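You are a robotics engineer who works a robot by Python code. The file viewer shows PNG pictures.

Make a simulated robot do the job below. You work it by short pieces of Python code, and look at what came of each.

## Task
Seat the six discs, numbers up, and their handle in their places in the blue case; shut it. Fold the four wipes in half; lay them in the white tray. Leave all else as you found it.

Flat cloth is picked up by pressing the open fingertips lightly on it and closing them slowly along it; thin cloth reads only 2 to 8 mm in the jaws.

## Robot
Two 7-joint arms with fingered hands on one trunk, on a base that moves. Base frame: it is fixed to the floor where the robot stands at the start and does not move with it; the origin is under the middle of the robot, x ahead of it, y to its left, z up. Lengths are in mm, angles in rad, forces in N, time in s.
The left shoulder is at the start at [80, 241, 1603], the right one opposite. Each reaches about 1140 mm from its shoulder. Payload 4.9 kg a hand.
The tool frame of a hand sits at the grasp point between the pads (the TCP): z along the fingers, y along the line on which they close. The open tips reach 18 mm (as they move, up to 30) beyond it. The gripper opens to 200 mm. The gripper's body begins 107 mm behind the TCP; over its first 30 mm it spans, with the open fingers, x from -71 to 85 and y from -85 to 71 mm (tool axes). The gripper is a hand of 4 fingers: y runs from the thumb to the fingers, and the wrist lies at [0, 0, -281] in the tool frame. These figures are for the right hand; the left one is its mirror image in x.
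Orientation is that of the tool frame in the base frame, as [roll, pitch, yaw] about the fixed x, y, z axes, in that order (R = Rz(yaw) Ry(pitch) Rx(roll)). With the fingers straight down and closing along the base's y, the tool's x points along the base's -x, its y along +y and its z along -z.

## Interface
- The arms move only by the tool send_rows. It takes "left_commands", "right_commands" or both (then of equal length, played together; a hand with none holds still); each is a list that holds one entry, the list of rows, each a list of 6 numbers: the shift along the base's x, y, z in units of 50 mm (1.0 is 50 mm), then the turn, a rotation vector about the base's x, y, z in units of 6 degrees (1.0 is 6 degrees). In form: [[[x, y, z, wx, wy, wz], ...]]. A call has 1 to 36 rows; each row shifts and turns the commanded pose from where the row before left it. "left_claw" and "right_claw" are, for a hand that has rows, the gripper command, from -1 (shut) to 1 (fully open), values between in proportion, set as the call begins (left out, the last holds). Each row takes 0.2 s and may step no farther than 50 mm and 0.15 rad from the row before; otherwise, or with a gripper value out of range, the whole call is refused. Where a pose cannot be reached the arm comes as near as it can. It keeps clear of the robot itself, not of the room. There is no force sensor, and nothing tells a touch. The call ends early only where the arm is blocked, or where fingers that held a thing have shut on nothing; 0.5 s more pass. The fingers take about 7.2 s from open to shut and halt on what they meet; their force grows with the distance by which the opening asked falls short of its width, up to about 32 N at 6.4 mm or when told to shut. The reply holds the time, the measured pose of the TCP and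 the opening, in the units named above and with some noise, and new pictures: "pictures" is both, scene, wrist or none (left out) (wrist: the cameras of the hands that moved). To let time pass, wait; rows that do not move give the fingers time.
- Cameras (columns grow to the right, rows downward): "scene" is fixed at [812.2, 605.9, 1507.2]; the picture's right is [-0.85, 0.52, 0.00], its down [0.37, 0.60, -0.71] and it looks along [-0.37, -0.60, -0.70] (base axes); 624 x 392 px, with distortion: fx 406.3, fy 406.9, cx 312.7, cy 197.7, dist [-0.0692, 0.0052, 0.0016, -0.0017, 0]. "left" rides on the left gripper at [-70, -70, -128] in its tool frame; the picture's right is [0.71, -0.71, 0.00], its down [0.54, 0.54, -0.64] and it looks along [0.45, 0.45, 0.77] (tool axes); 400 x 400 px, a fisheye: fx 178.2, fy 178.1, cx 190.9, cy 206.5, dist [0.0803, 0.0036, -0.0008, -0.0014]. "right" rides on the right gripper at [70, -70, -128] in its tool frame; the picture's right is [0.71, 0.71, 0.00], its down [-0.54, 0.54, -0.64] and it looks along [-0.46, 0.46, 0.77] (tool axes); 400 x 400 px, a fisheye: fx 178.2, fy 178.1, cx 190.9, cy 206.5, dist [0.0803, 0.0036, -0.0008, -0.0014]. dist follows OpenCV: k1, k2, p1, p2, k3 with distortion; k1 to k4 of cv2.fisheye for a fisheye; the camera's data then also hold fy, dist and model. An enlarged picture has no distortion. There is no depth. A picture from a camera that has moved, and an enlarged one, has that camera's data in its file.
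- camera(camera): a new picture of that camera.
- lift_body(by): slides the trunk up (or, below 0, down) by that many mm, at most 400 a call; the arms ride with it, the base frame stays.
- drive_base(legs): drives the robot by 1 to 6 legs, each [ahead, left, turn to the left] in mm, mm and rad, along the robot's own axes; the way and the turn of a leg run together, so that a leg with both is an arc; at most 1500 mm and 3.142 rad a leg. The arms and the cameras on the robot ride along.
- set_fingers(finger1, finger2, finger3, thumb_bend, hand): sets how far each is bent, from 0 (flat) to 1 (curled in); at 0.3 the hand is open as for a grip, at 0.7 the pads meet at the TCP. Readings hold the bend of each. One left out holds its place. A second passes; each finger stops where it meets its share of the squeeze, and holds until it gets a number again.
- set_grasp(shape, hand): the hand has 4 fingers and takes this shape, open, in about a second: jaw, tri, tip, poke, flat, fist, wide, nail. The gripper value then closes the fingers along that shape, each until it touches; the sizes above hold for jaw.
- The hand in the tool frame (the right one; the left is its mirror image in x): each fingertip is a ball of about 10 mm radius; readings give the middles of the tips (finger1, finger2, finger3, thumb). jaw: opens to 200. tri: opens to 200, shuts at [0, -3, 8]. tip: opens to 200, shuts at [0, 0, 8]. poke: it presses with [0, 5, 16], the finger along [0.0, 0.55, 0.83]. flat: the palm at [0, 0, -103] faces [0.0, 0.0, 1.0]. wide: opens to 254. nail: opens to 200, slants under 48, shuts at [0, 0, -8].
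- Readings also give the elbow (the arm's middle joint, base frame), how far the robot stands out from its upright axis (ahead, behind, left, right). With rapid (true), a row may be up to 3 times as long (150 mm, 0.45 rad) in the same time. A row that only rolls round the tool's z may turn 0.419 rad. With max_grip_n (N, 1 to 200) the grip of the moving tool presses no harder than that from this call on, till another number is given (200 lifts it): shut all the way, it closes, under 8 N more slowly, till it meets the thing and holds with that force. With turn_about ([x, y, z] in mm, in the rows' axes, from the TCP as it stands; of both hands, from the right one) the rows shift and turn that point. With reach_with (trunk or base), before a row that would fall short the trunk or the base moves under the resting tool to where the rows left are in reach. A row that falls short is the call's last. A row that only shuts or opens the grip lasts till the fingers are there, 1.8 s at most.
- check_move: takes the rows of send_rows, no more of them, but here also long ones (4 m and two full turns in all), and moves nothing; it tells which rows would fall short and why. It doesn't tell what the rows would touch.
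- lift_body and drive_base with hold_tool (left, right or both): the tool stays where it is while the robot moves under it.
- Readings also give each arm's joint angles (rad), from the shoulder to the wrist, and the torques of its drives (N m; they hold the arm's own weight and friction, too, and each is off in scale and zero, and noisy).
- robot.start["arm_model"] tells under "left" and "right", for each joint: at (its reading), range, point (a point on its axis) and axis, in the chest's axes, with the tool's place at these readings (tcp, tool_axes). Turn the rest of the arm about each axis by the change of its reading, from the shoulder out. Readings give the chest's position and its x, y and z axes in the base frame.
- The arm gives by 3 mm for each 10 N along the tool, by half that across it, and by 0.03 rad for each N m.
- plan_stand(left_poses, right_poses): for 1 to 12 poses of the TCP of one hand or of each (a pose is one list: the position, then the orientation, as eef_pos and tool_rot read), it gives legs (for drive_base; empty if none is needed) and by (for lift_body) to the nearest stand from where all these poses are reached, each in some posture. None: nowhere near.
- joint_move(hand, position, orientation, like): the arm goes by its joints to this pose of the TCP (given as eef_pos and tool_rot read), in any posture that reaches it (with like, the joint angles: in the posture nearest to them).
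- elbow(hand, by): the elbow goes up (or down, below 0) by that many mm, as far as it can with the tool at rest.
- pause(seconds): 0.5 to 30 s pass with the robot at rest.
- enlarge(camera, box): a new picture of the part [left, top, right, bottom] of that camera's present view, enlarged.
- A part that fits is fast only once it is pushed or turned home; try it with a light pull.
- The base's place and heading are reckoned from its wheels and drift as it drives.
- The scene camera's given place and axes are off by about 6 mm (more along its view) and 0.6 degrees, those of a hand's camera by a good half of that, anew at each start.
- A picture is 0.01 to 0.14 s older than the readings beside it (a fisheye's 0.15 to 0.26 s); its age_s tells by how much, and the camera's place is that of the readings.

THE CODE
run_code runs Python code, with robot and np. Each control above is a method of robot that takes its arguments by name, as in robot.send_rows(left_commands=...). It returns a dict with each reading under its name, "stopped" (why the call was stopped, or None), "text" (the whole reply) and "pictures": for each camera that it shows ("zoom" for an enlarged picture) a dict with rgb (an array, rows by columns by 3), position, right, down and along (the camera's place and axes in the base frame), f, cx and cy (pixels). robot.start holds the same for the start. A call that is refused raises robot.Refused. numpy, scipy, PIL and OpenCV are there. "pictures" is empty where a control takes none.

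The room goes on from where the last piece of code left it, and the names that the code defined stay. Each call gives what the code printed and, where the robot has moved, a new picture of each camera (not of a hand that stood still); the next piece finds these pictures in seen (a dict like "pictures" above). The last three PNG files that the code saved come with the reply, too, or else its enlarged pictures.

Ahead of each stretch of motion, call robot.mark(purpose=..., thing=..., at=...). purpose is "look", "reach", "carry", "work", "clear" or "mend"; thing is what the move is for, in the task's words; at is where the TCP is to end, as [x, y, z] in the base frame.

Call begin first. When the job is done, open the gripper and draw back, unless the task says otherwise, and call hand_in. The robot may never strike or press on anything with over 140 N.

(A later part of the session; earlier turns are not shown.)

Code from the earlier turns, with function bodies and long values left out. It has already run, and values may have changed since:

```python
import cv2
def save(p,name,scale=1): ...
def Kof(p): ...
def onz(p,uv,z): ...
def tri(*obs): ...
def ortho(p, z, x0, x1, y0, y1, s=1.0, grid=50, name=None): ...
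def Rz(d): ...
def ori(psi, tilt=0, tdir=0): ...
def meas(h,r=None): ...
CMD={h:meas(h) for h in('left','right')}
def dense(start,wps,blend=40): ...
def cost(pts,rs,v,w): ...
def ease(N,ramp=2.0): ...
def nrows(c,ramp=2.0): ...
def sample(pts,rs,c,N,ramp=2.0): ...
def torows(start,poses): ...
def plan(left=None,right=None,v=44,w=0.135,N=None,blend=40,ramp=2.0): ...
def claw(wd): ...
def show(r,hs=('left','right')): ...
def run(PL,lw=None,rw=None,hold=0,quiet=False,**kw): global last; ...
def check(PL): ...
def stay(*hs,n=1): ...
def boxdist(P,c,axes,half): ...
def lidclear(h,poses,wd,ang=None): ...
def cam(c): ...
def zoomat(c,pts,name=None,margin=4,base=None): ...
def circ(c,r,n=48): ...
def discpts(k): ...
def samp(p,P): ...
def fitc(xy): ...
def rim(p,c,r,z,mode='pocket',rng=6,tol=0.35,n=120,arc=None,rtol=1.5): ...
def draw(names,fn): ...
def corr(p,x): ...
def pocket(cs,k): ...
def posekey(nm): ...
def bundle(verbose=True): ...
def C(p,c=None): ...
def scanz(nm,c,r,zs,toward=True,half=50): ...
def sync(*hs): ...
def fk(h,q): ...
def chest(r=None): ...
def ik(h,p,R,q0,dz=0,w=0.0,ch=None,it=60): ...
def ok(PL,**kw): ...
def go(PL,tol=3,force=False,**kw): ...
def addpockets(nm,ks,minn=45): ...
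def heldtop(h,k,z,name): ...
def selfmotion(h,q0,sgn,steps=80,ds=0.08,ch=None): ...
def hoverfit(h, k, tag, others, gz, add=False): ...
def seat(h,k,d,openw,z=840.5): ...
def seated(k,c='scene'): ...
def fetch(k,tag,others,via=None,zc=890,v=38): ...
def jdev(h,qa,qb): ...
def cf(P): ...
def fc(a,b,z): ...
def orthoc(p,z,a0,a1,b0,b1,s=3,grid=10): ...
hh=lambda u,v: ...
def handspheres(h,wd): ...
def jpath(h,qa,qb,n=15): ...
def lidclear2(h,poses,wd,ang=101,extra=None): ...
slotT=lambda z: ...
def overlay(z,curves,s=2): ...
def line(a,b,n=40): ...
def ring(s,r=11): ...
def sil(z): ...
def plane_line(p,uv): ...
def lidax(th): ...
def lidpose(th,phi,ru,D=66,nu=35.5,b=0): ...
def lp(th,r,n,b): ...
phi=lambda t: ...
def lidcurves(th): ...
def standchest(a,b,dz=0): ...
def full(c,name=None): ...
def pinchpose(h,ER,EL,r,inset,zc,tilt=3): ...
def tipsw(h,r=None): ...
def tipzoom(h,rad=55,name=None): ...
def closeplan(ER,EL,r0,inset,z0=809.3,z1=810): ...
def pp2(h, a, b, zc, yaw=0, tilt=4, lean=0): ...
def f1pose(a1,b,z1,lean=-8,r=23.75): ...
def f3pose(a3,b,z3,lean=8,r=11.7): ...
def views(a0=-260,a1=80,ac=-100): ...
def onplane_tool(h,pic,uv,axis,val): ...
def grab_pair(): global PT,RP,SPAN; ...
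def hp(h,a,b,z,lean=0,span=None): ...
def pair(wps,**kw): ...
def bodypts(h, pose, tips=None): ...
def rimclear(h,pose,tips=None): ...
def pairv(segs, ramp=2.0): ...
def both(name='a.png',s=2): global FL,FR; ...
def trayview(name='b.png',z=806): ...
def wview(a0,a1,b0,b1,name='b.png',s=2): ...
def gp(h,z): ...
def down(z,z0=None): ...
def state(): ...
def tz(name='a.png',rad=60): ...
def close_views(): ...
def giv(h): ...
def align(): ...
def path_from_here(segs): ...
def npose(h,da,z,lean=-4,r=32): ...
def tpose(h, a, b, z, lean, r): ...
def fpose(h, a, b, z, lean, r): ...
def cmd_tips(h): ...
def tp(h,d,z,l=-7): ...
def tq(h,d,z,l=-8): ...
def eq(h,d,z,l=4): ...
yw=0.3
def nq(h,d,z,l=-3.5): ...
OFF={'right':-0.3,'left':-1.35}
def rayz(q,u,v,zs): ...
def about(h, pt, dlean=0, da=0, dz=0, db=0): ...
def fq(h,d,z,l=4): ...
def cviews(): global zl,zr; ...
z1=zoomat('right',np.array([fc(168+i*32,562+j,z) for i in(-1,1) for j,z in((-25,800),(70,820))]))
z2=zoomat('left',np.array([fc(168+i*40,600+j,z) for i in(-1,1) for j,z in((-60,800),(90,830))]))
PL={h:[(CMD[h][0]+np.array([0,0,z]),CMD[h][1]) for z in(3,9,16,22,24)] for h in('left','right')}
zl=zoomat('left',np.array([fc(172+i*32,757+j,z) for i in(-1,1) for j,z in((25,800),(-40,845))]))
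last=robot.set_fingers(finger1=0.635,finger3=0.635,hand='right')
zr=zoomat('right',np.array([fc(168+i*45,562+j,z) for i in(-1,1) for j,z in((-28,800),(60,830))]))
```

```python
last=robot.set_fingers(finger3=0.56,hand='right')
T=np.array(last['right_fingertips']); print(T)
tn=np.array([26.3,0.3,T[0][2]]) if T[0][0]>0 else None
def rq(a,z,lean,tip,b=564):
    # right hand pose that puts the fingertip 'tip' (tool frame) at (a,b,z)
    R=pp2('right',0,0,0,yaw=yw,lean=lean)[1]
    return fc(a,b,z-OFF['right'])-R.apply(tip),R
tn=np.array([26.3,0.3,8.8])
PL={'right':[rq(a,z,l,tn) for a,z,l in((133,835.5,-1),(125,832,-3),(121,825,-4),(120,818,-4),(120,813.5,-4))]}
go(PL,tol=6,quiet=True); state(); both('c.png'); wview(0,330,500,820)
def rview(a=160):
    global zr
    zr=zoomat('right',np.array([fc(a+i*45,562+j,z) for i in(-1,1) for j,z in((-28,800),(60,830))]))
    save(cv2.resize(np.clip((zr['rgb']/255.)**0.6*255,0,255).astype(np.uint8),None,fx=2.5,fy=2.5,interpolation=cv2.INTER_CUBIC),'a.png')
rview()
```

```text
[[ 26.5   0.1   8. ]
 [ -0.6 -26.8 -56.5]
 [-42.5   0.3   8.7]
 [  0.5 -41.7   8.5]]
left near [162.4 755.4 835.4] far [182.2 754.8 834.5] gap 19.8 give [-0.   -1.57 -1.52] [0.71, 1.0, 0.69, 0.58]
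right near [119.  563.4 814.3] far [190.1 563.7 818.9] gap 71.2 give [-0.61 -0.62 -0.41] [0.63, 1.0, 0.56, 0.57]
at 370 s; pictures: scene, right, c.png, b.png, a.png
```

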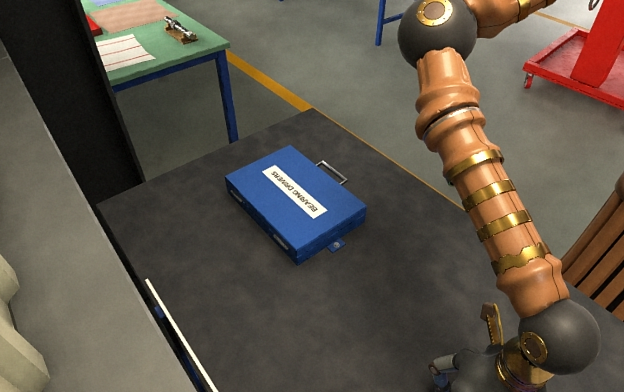

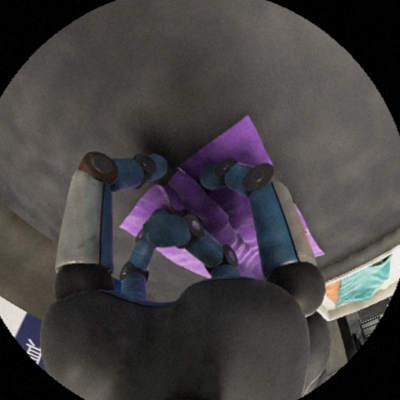

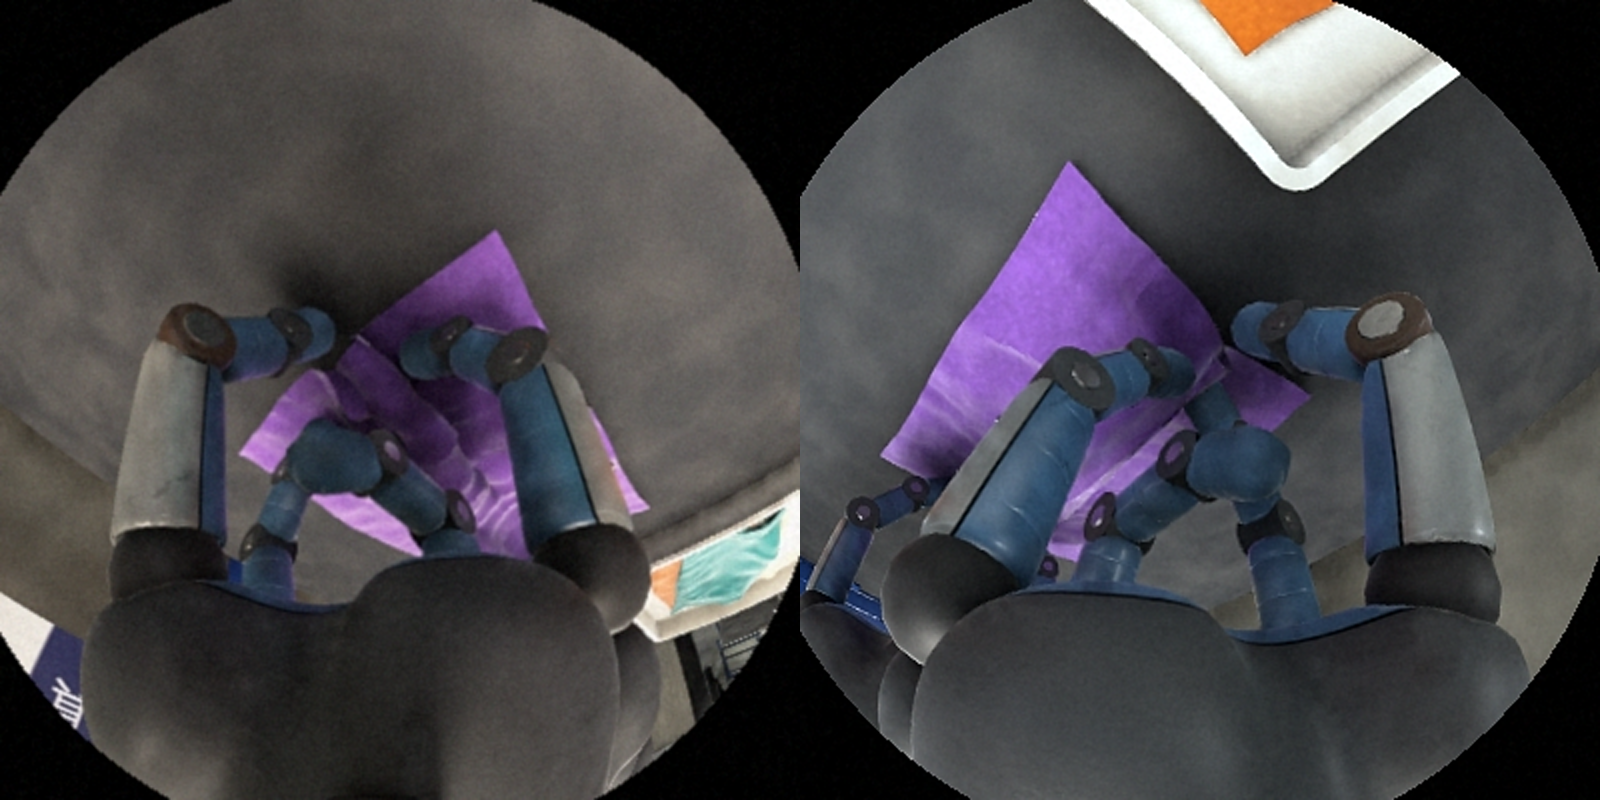

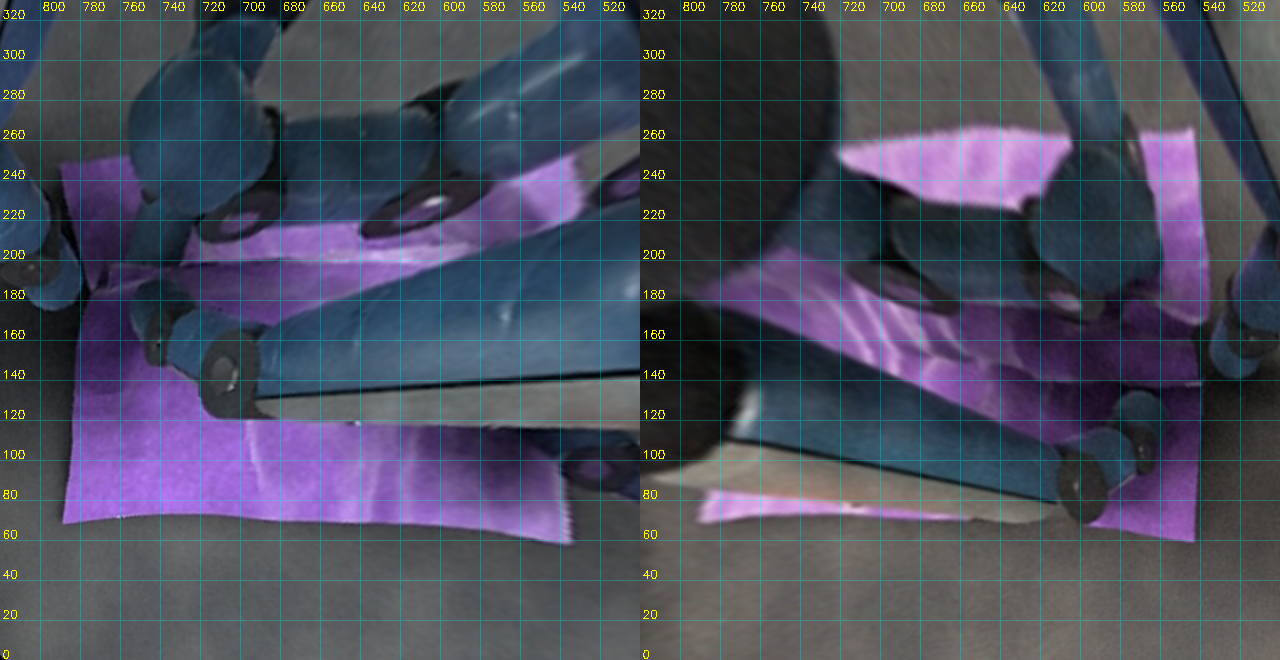

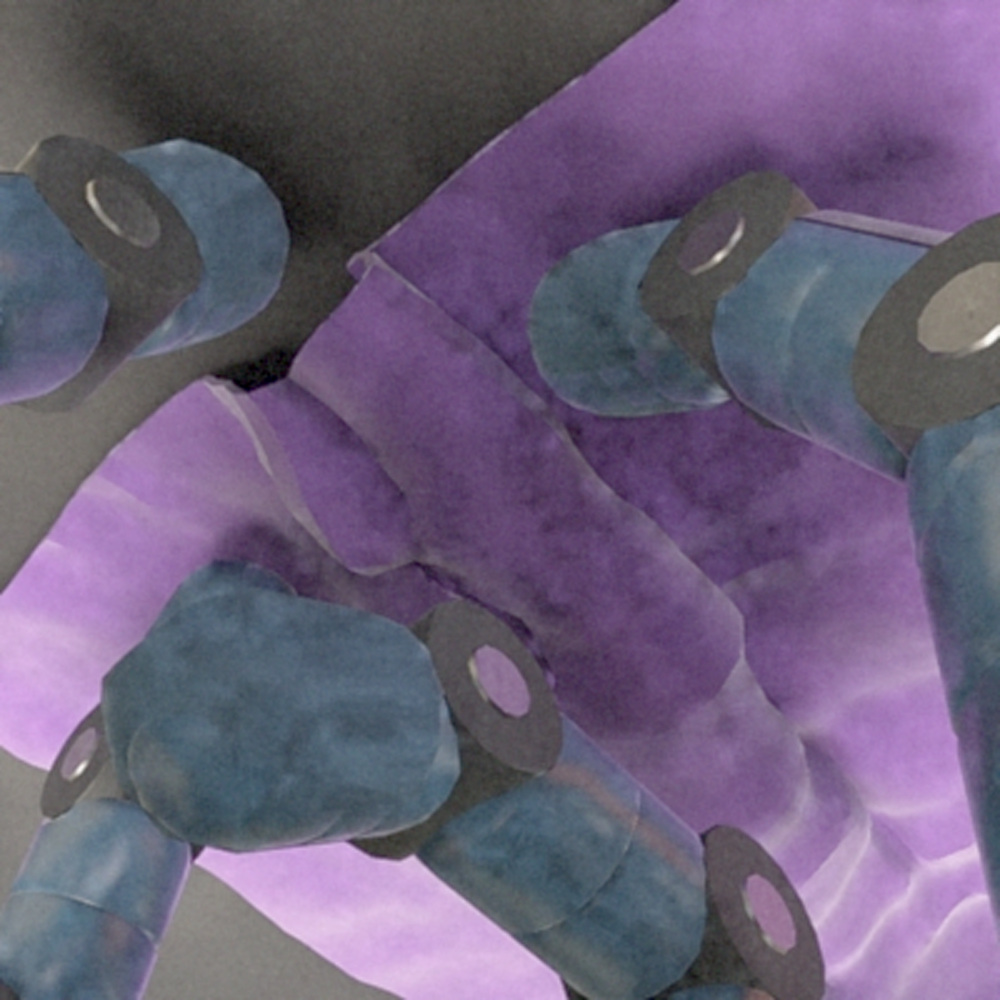

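```python
state()
for h in('left','right'): print(h,cf(CMD[h][0]).round(1),cf(meas(h)[0]).round(1))
both('c.png'); wview(0,330,500,820); rview()
for nm,u,v in(('pleat top',372,255),('pleat foot',350,265),('valley',292,375),('notch2',250,392),('far top',208,380),('far foot',90,480),('pleat@tip',545,410),('ridge2@tip',365,572)):
    print(nm,rayz(zr,u/2.5,v/2.5,(801,806,811,816,821)))
print(cf(np.array(zr['position'])))
```

```text
left near [162.4 755.4 835.4] far [182.2 754.8 834.5] gap 19.8 give [-0.   -1.57 -1.52] [0.71, 1.0, 0.69, 0.58]
right near [119.  563.4 814.3] far [190.1 563.7 818.9] gap 71.2 give [-0.61 -0.62 -0.41] [0.63, 1.0, 0.56, 0.57]
left [171.8 756.3 844.6] [171.6 754.8 843.1]
right [145.6 564.4 824.4] [144.9 563.9 824. ]
pleat top [[140.6, 540.9, 801.0], [138.1, 539.6, 806.0], [135.6, 538.4, 811.0], [133.1, 537.1, 816.0], [130.7, 535.8, 821.0]]
pleat foot [[143.8, 539.9, 801.0], [141.2, 538.7, 806.0], [138.6, 537.5, 811.0], [136.0, 536.2, 816.0], [133.4, 535.0, 821.0]]
valley [[162.4, 545.8, 801.0], [159.2, 544.3, 806.0], [156.0, 542.9, 811.0], [152.7, 541.5, 816.0], [149.5, 540.0, 821.0]]
notch2 [[169.0, 543.6, 801.0], [165.6, 542.2, 806.0], [162.2, 540.9, 811.0], [158.7, 539.5, 816.0], [155.3, 538.1, 821.0]]
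far top [[171.9, 538.4, 801.0], [168.4, 537.2, 806.0], [164.9, 536.0, 811.0], [161.4, 534.8, 816.0], [157.8, 533.6, 821.0]]
far foot [[199.8, 537.3, 801.0], [195.3, 536.2, 806.0], [190.9, 535.0, 811.0], [186.4, 533.9, 816.0], [182.0, 532.7, 821.0]]
pleat@tip [[140.1, 573.1, 801.0], [137.7, 570.7, 806.0], [135.2, 568.4, 811.0], [132.7, 566.0, 816.0], [130.3, 563.7, 821.0]]
ridge2@tip [[181.5, 576.8, 801.0], [177.6, 574.4, 806.0], [173.8, 571.9, 811.0], [170.0, 569.4, 816.0], [166.1, 567.0, 821.0]]
[ 66.12 502.62 951.1 ]
at 370 s; pictures: c.png, b.png, a.png
```

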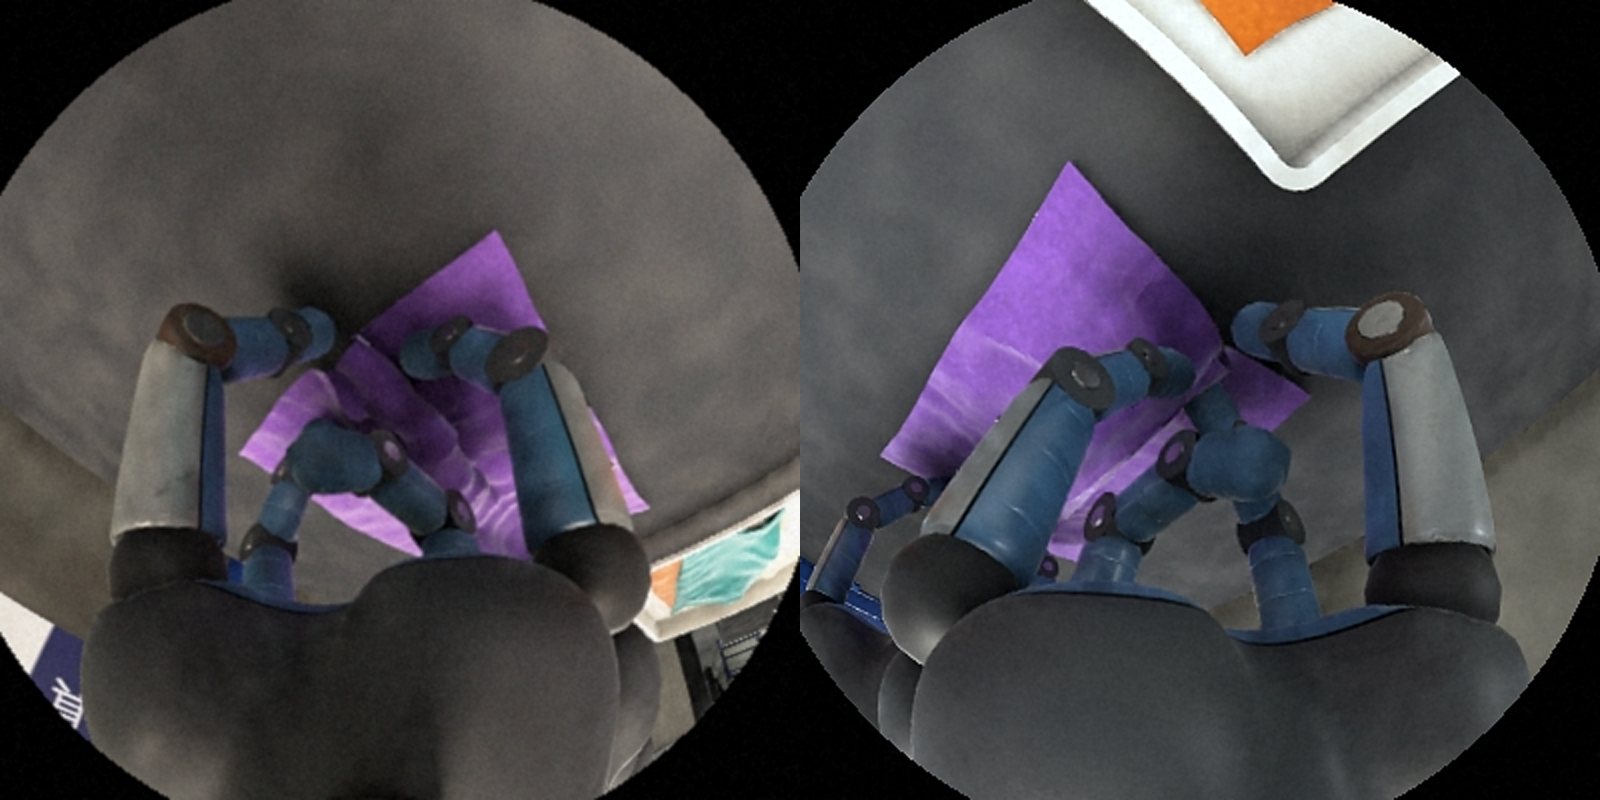

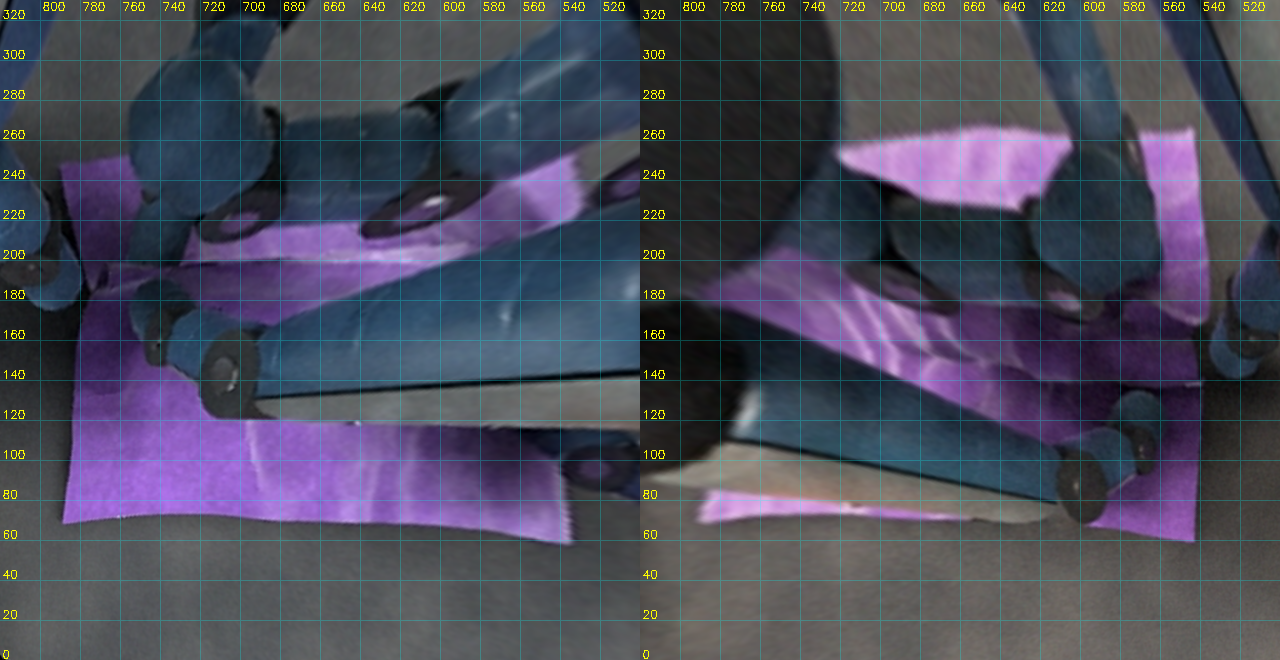

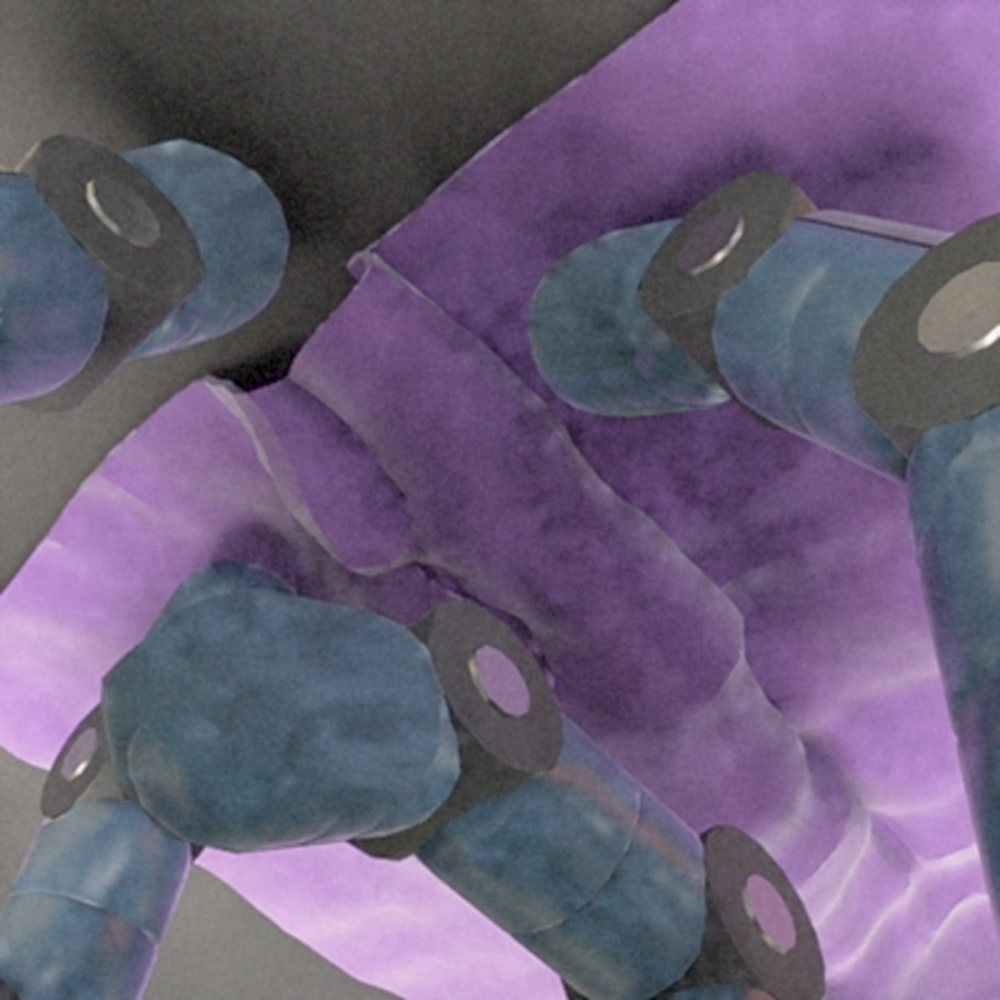

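```python
robot.mark(purpose='mend',thing='purple wipe',at=[float(v) for v in rq(146,812.3,-4,tn)[0]])
PL={'right':[rq(a,z,-4,tn) for a,z in((123,813.0),(129,812.7),(136,812.5),(142,812.4),(146,812.3))]}
go(PL,tol=6,quiet=True); state(); both('c.png'); wview(0,330,500,820); rview(172)
```

```text
left near [162.5 755.4 835.4] far [182.3 754.9 834.5] gap 19.8 give [ 0.1  -1.47 -1.52] [0.71, 1.0, 0.69, 0.58]
right near [145.3 562.7 813.5] far [216.3 563.1 818.1] gap 71.2 give [-0.28 -1.26 -0.01] [0.63, 1.0, 0.56, 0.57]
at 371 s; pictures: scene, right, c.png, b.png, a.png
```

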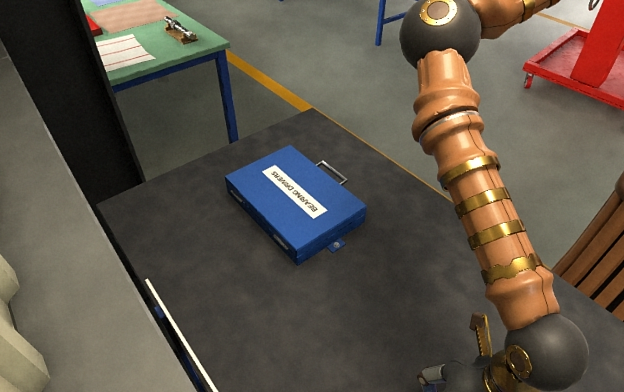

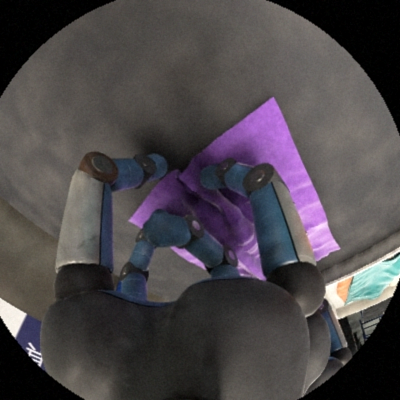

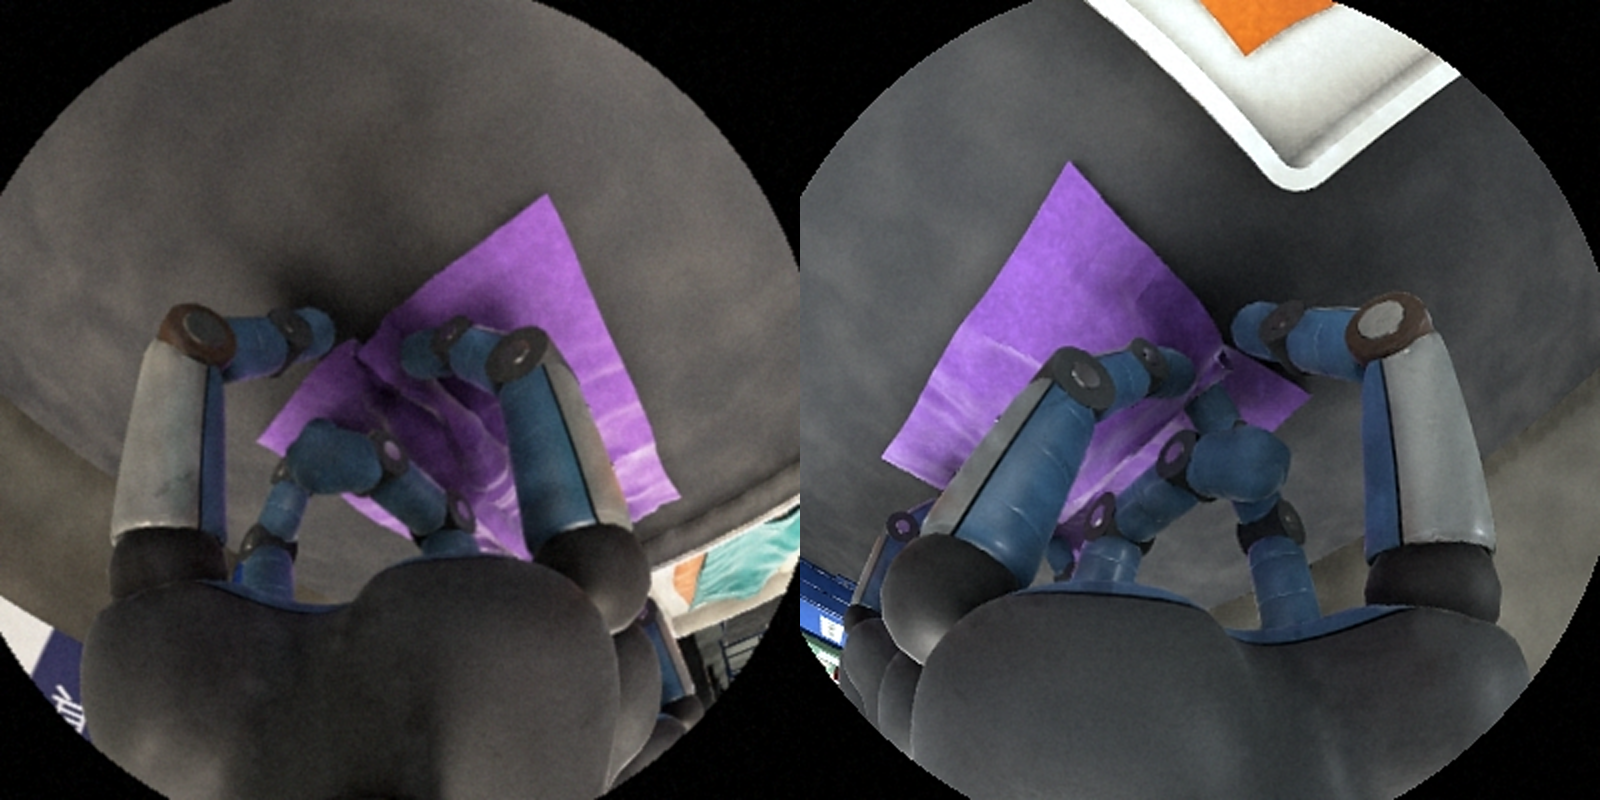

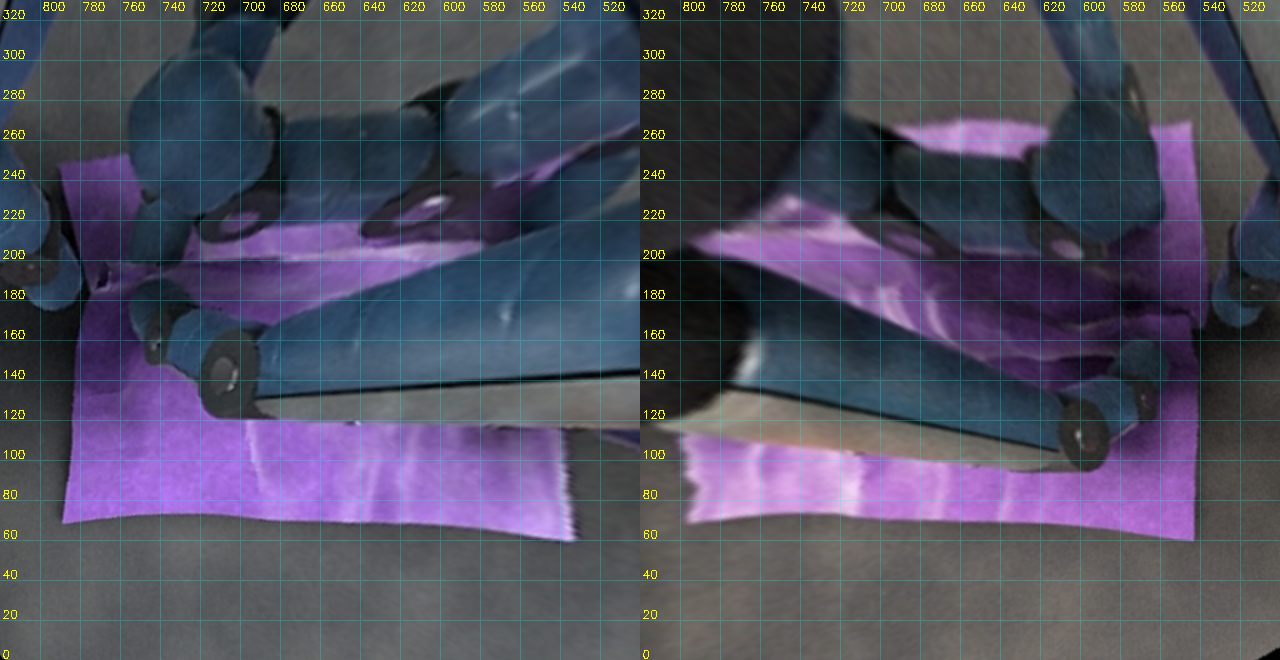

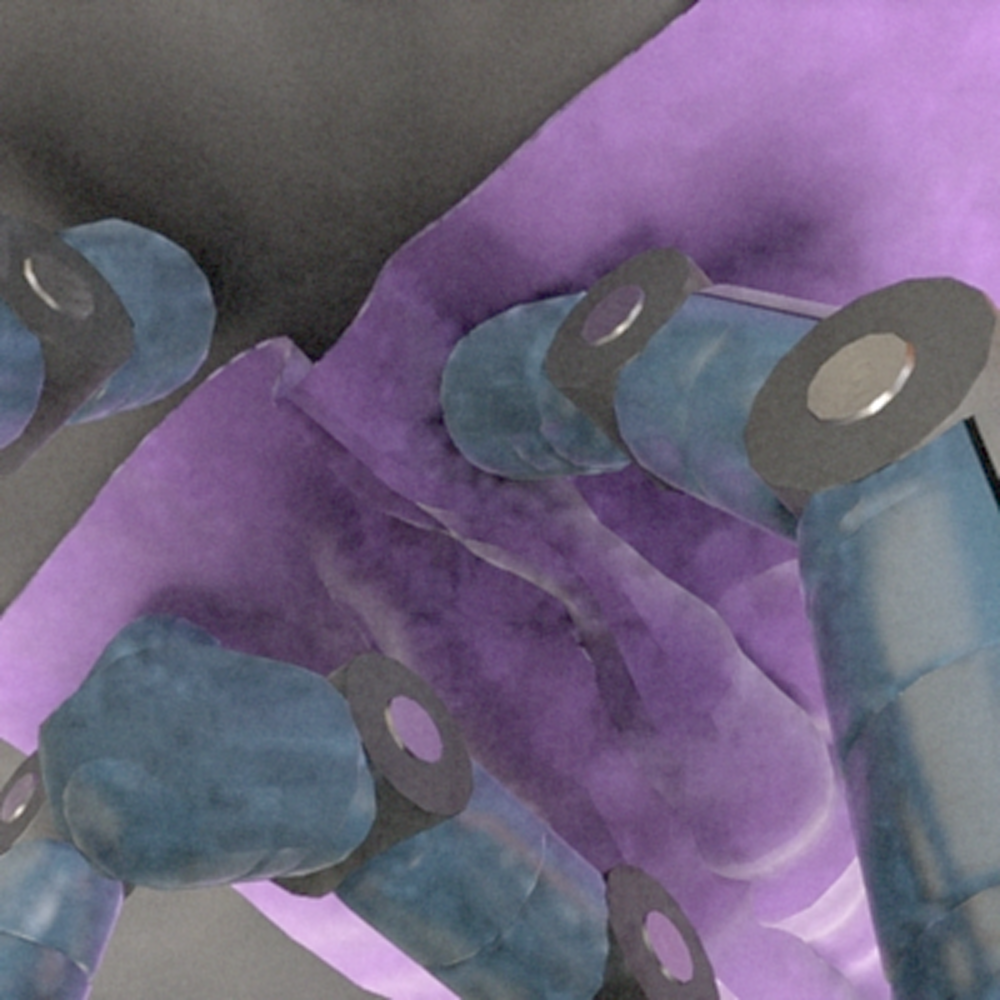

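```python
last=robot.set_fingers(finger3=0.655,hand='right')
T=np.array(last['right_fingertips']); print(T)
tn=np.array([26.3,0.3,8.2])
PL={'right':[rq(a,z,l,tn) for a,z,l in((146,811.2,-4),(147,810.5,-4),(150,810.5,-4),(153,810.5,-3),(153.5,810.6,-1),(153.5,810.7,0.2))]}
go(PL,tol=6,quiet=True); state(); both('c.png'); wview(0,330,500,820); rview(175)
```

```text
[[ 26.5   0.1   8. ]
 [ -0.6 -26.8 -56.5]
 [-23.9   0.1   9.1]
 [  0.5 -41.7   8.5]]
left near [162.3 755.5 835.4] far [182.1 754.9 834.5] gap 19.8 give [-0.1  -1.47 -1.52] [0.71, 1.0, 0.69, 0.58]
right near [150.8 563.3 812.5] far [201.1 563.9 811.2] gap 50.3 give [-0.92 -0.51  0.89] [0.63, 1.0, 0.65, 0.57]
at 374 s; pictures: scene, right, c.png, b.png, a.png
```

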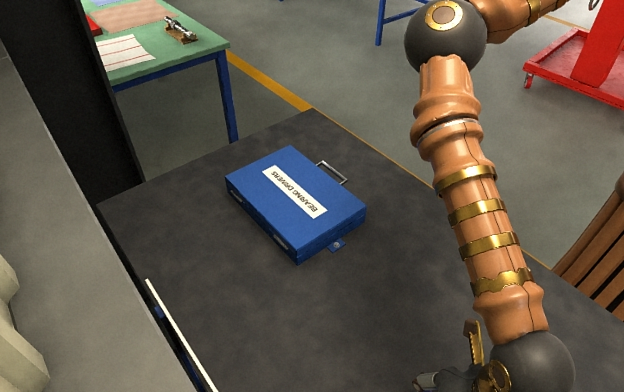

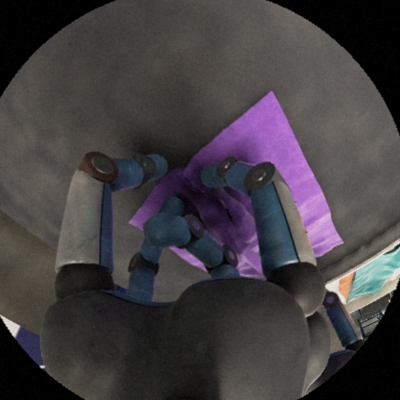

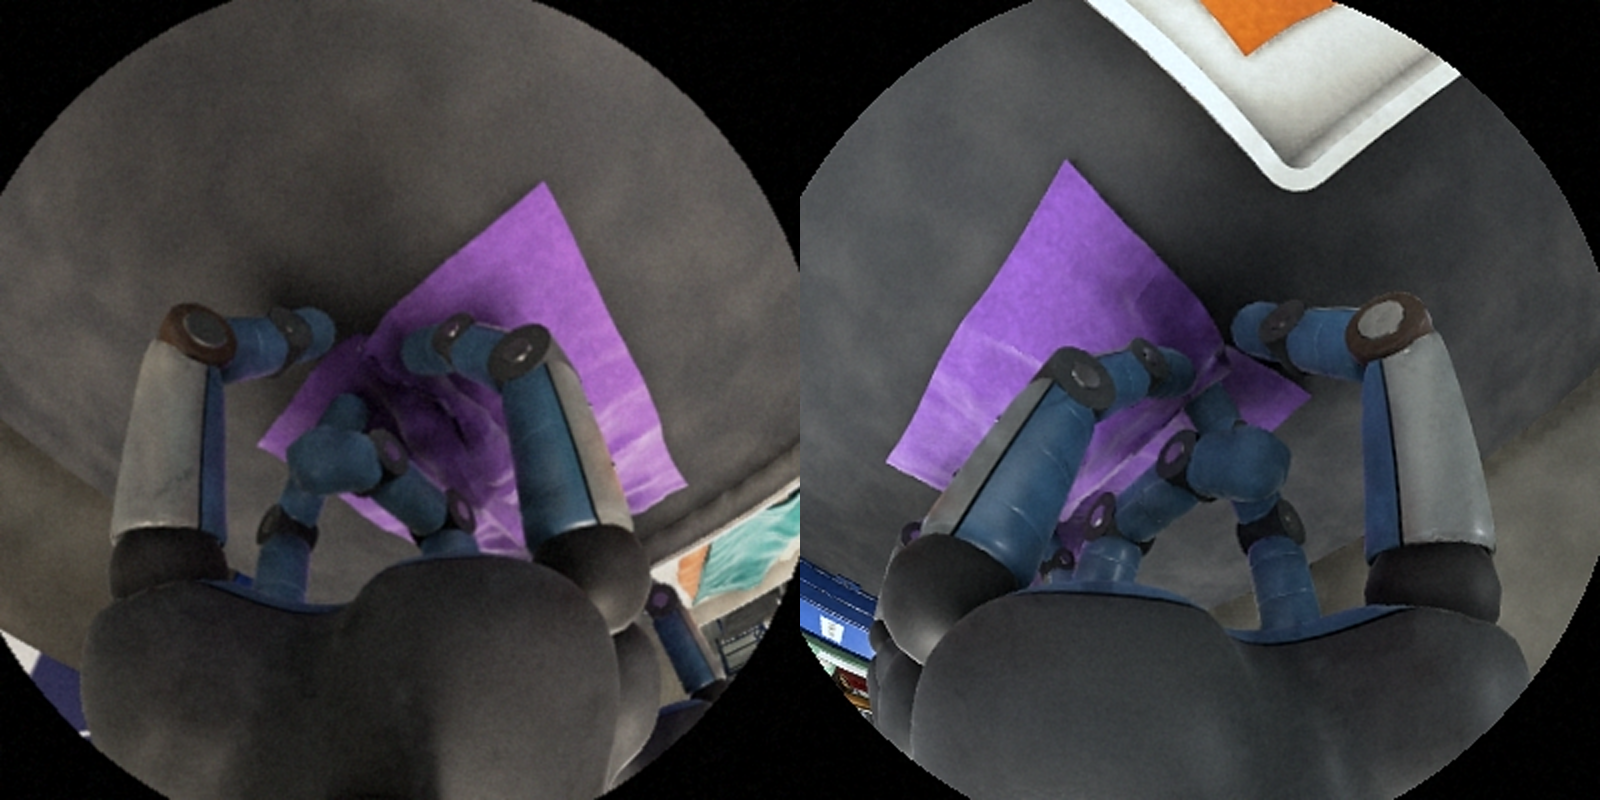

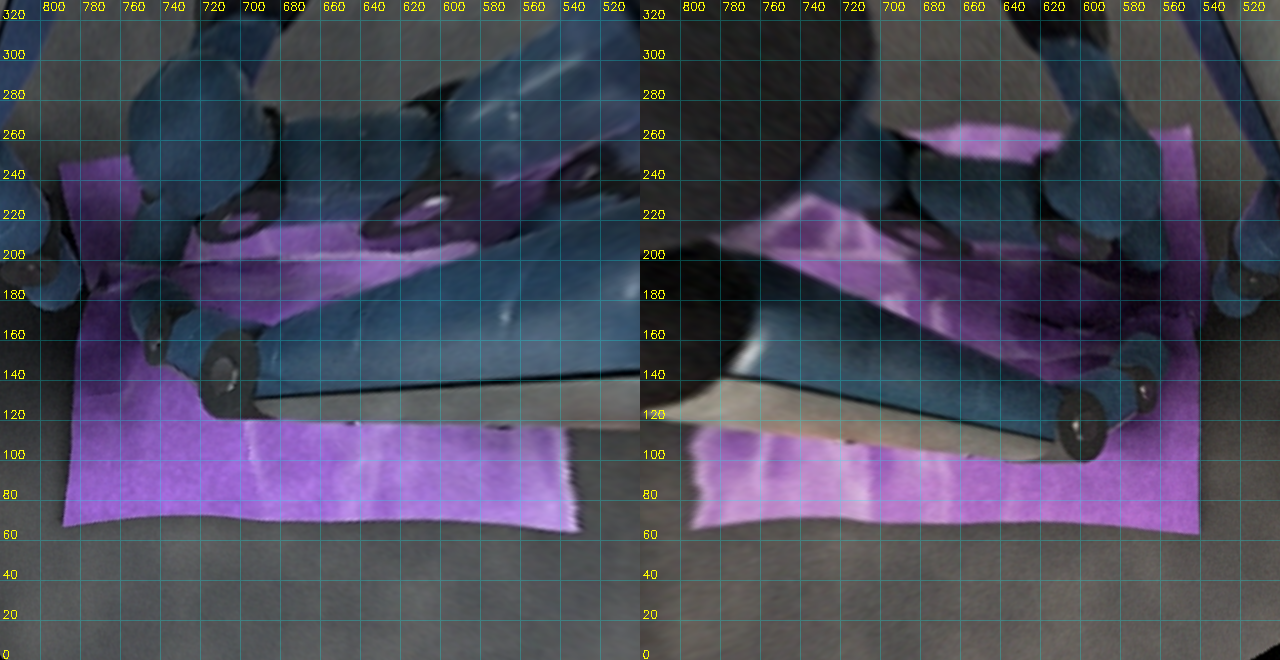

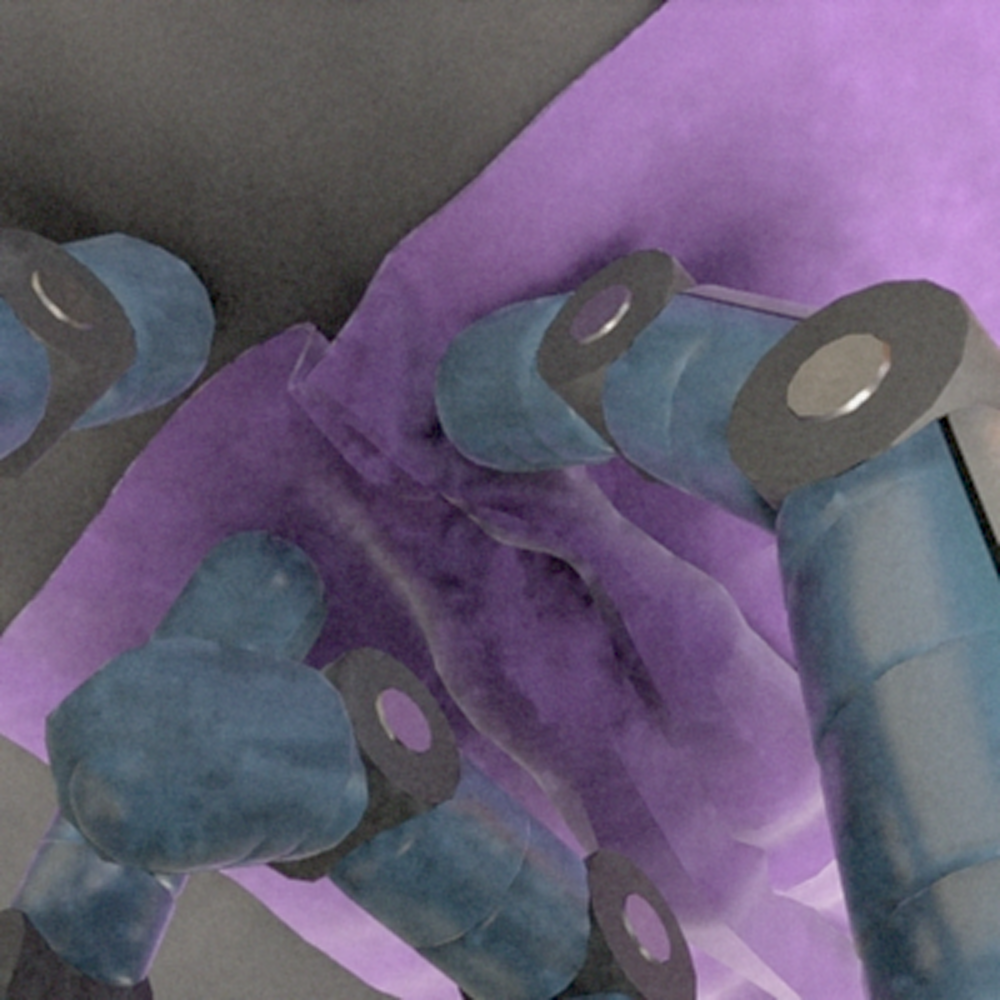

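```python
last=robot.set_fingers(finger1=0.72,finger3=0.72,hand='right')
state(); both('c.png'); wview(0,330,500,820); rview(175)
```

```text
left near [161.8 755.3 835.7] far [181.6 754.8 834.8] gap 19.8 give [-0.6  -1.67 -1.22] [0.71, 1.0, 0.69, 0.58]
right near [152.8 563.2 812. ] far [183.1 563.4 818.5] gap 31.0 give [-2.82 -0.61  4.99] [0.63, 1.0, 0.72, 0.57]
at 375 s; pictures: scene, right, c.png, b.png, a.png
```

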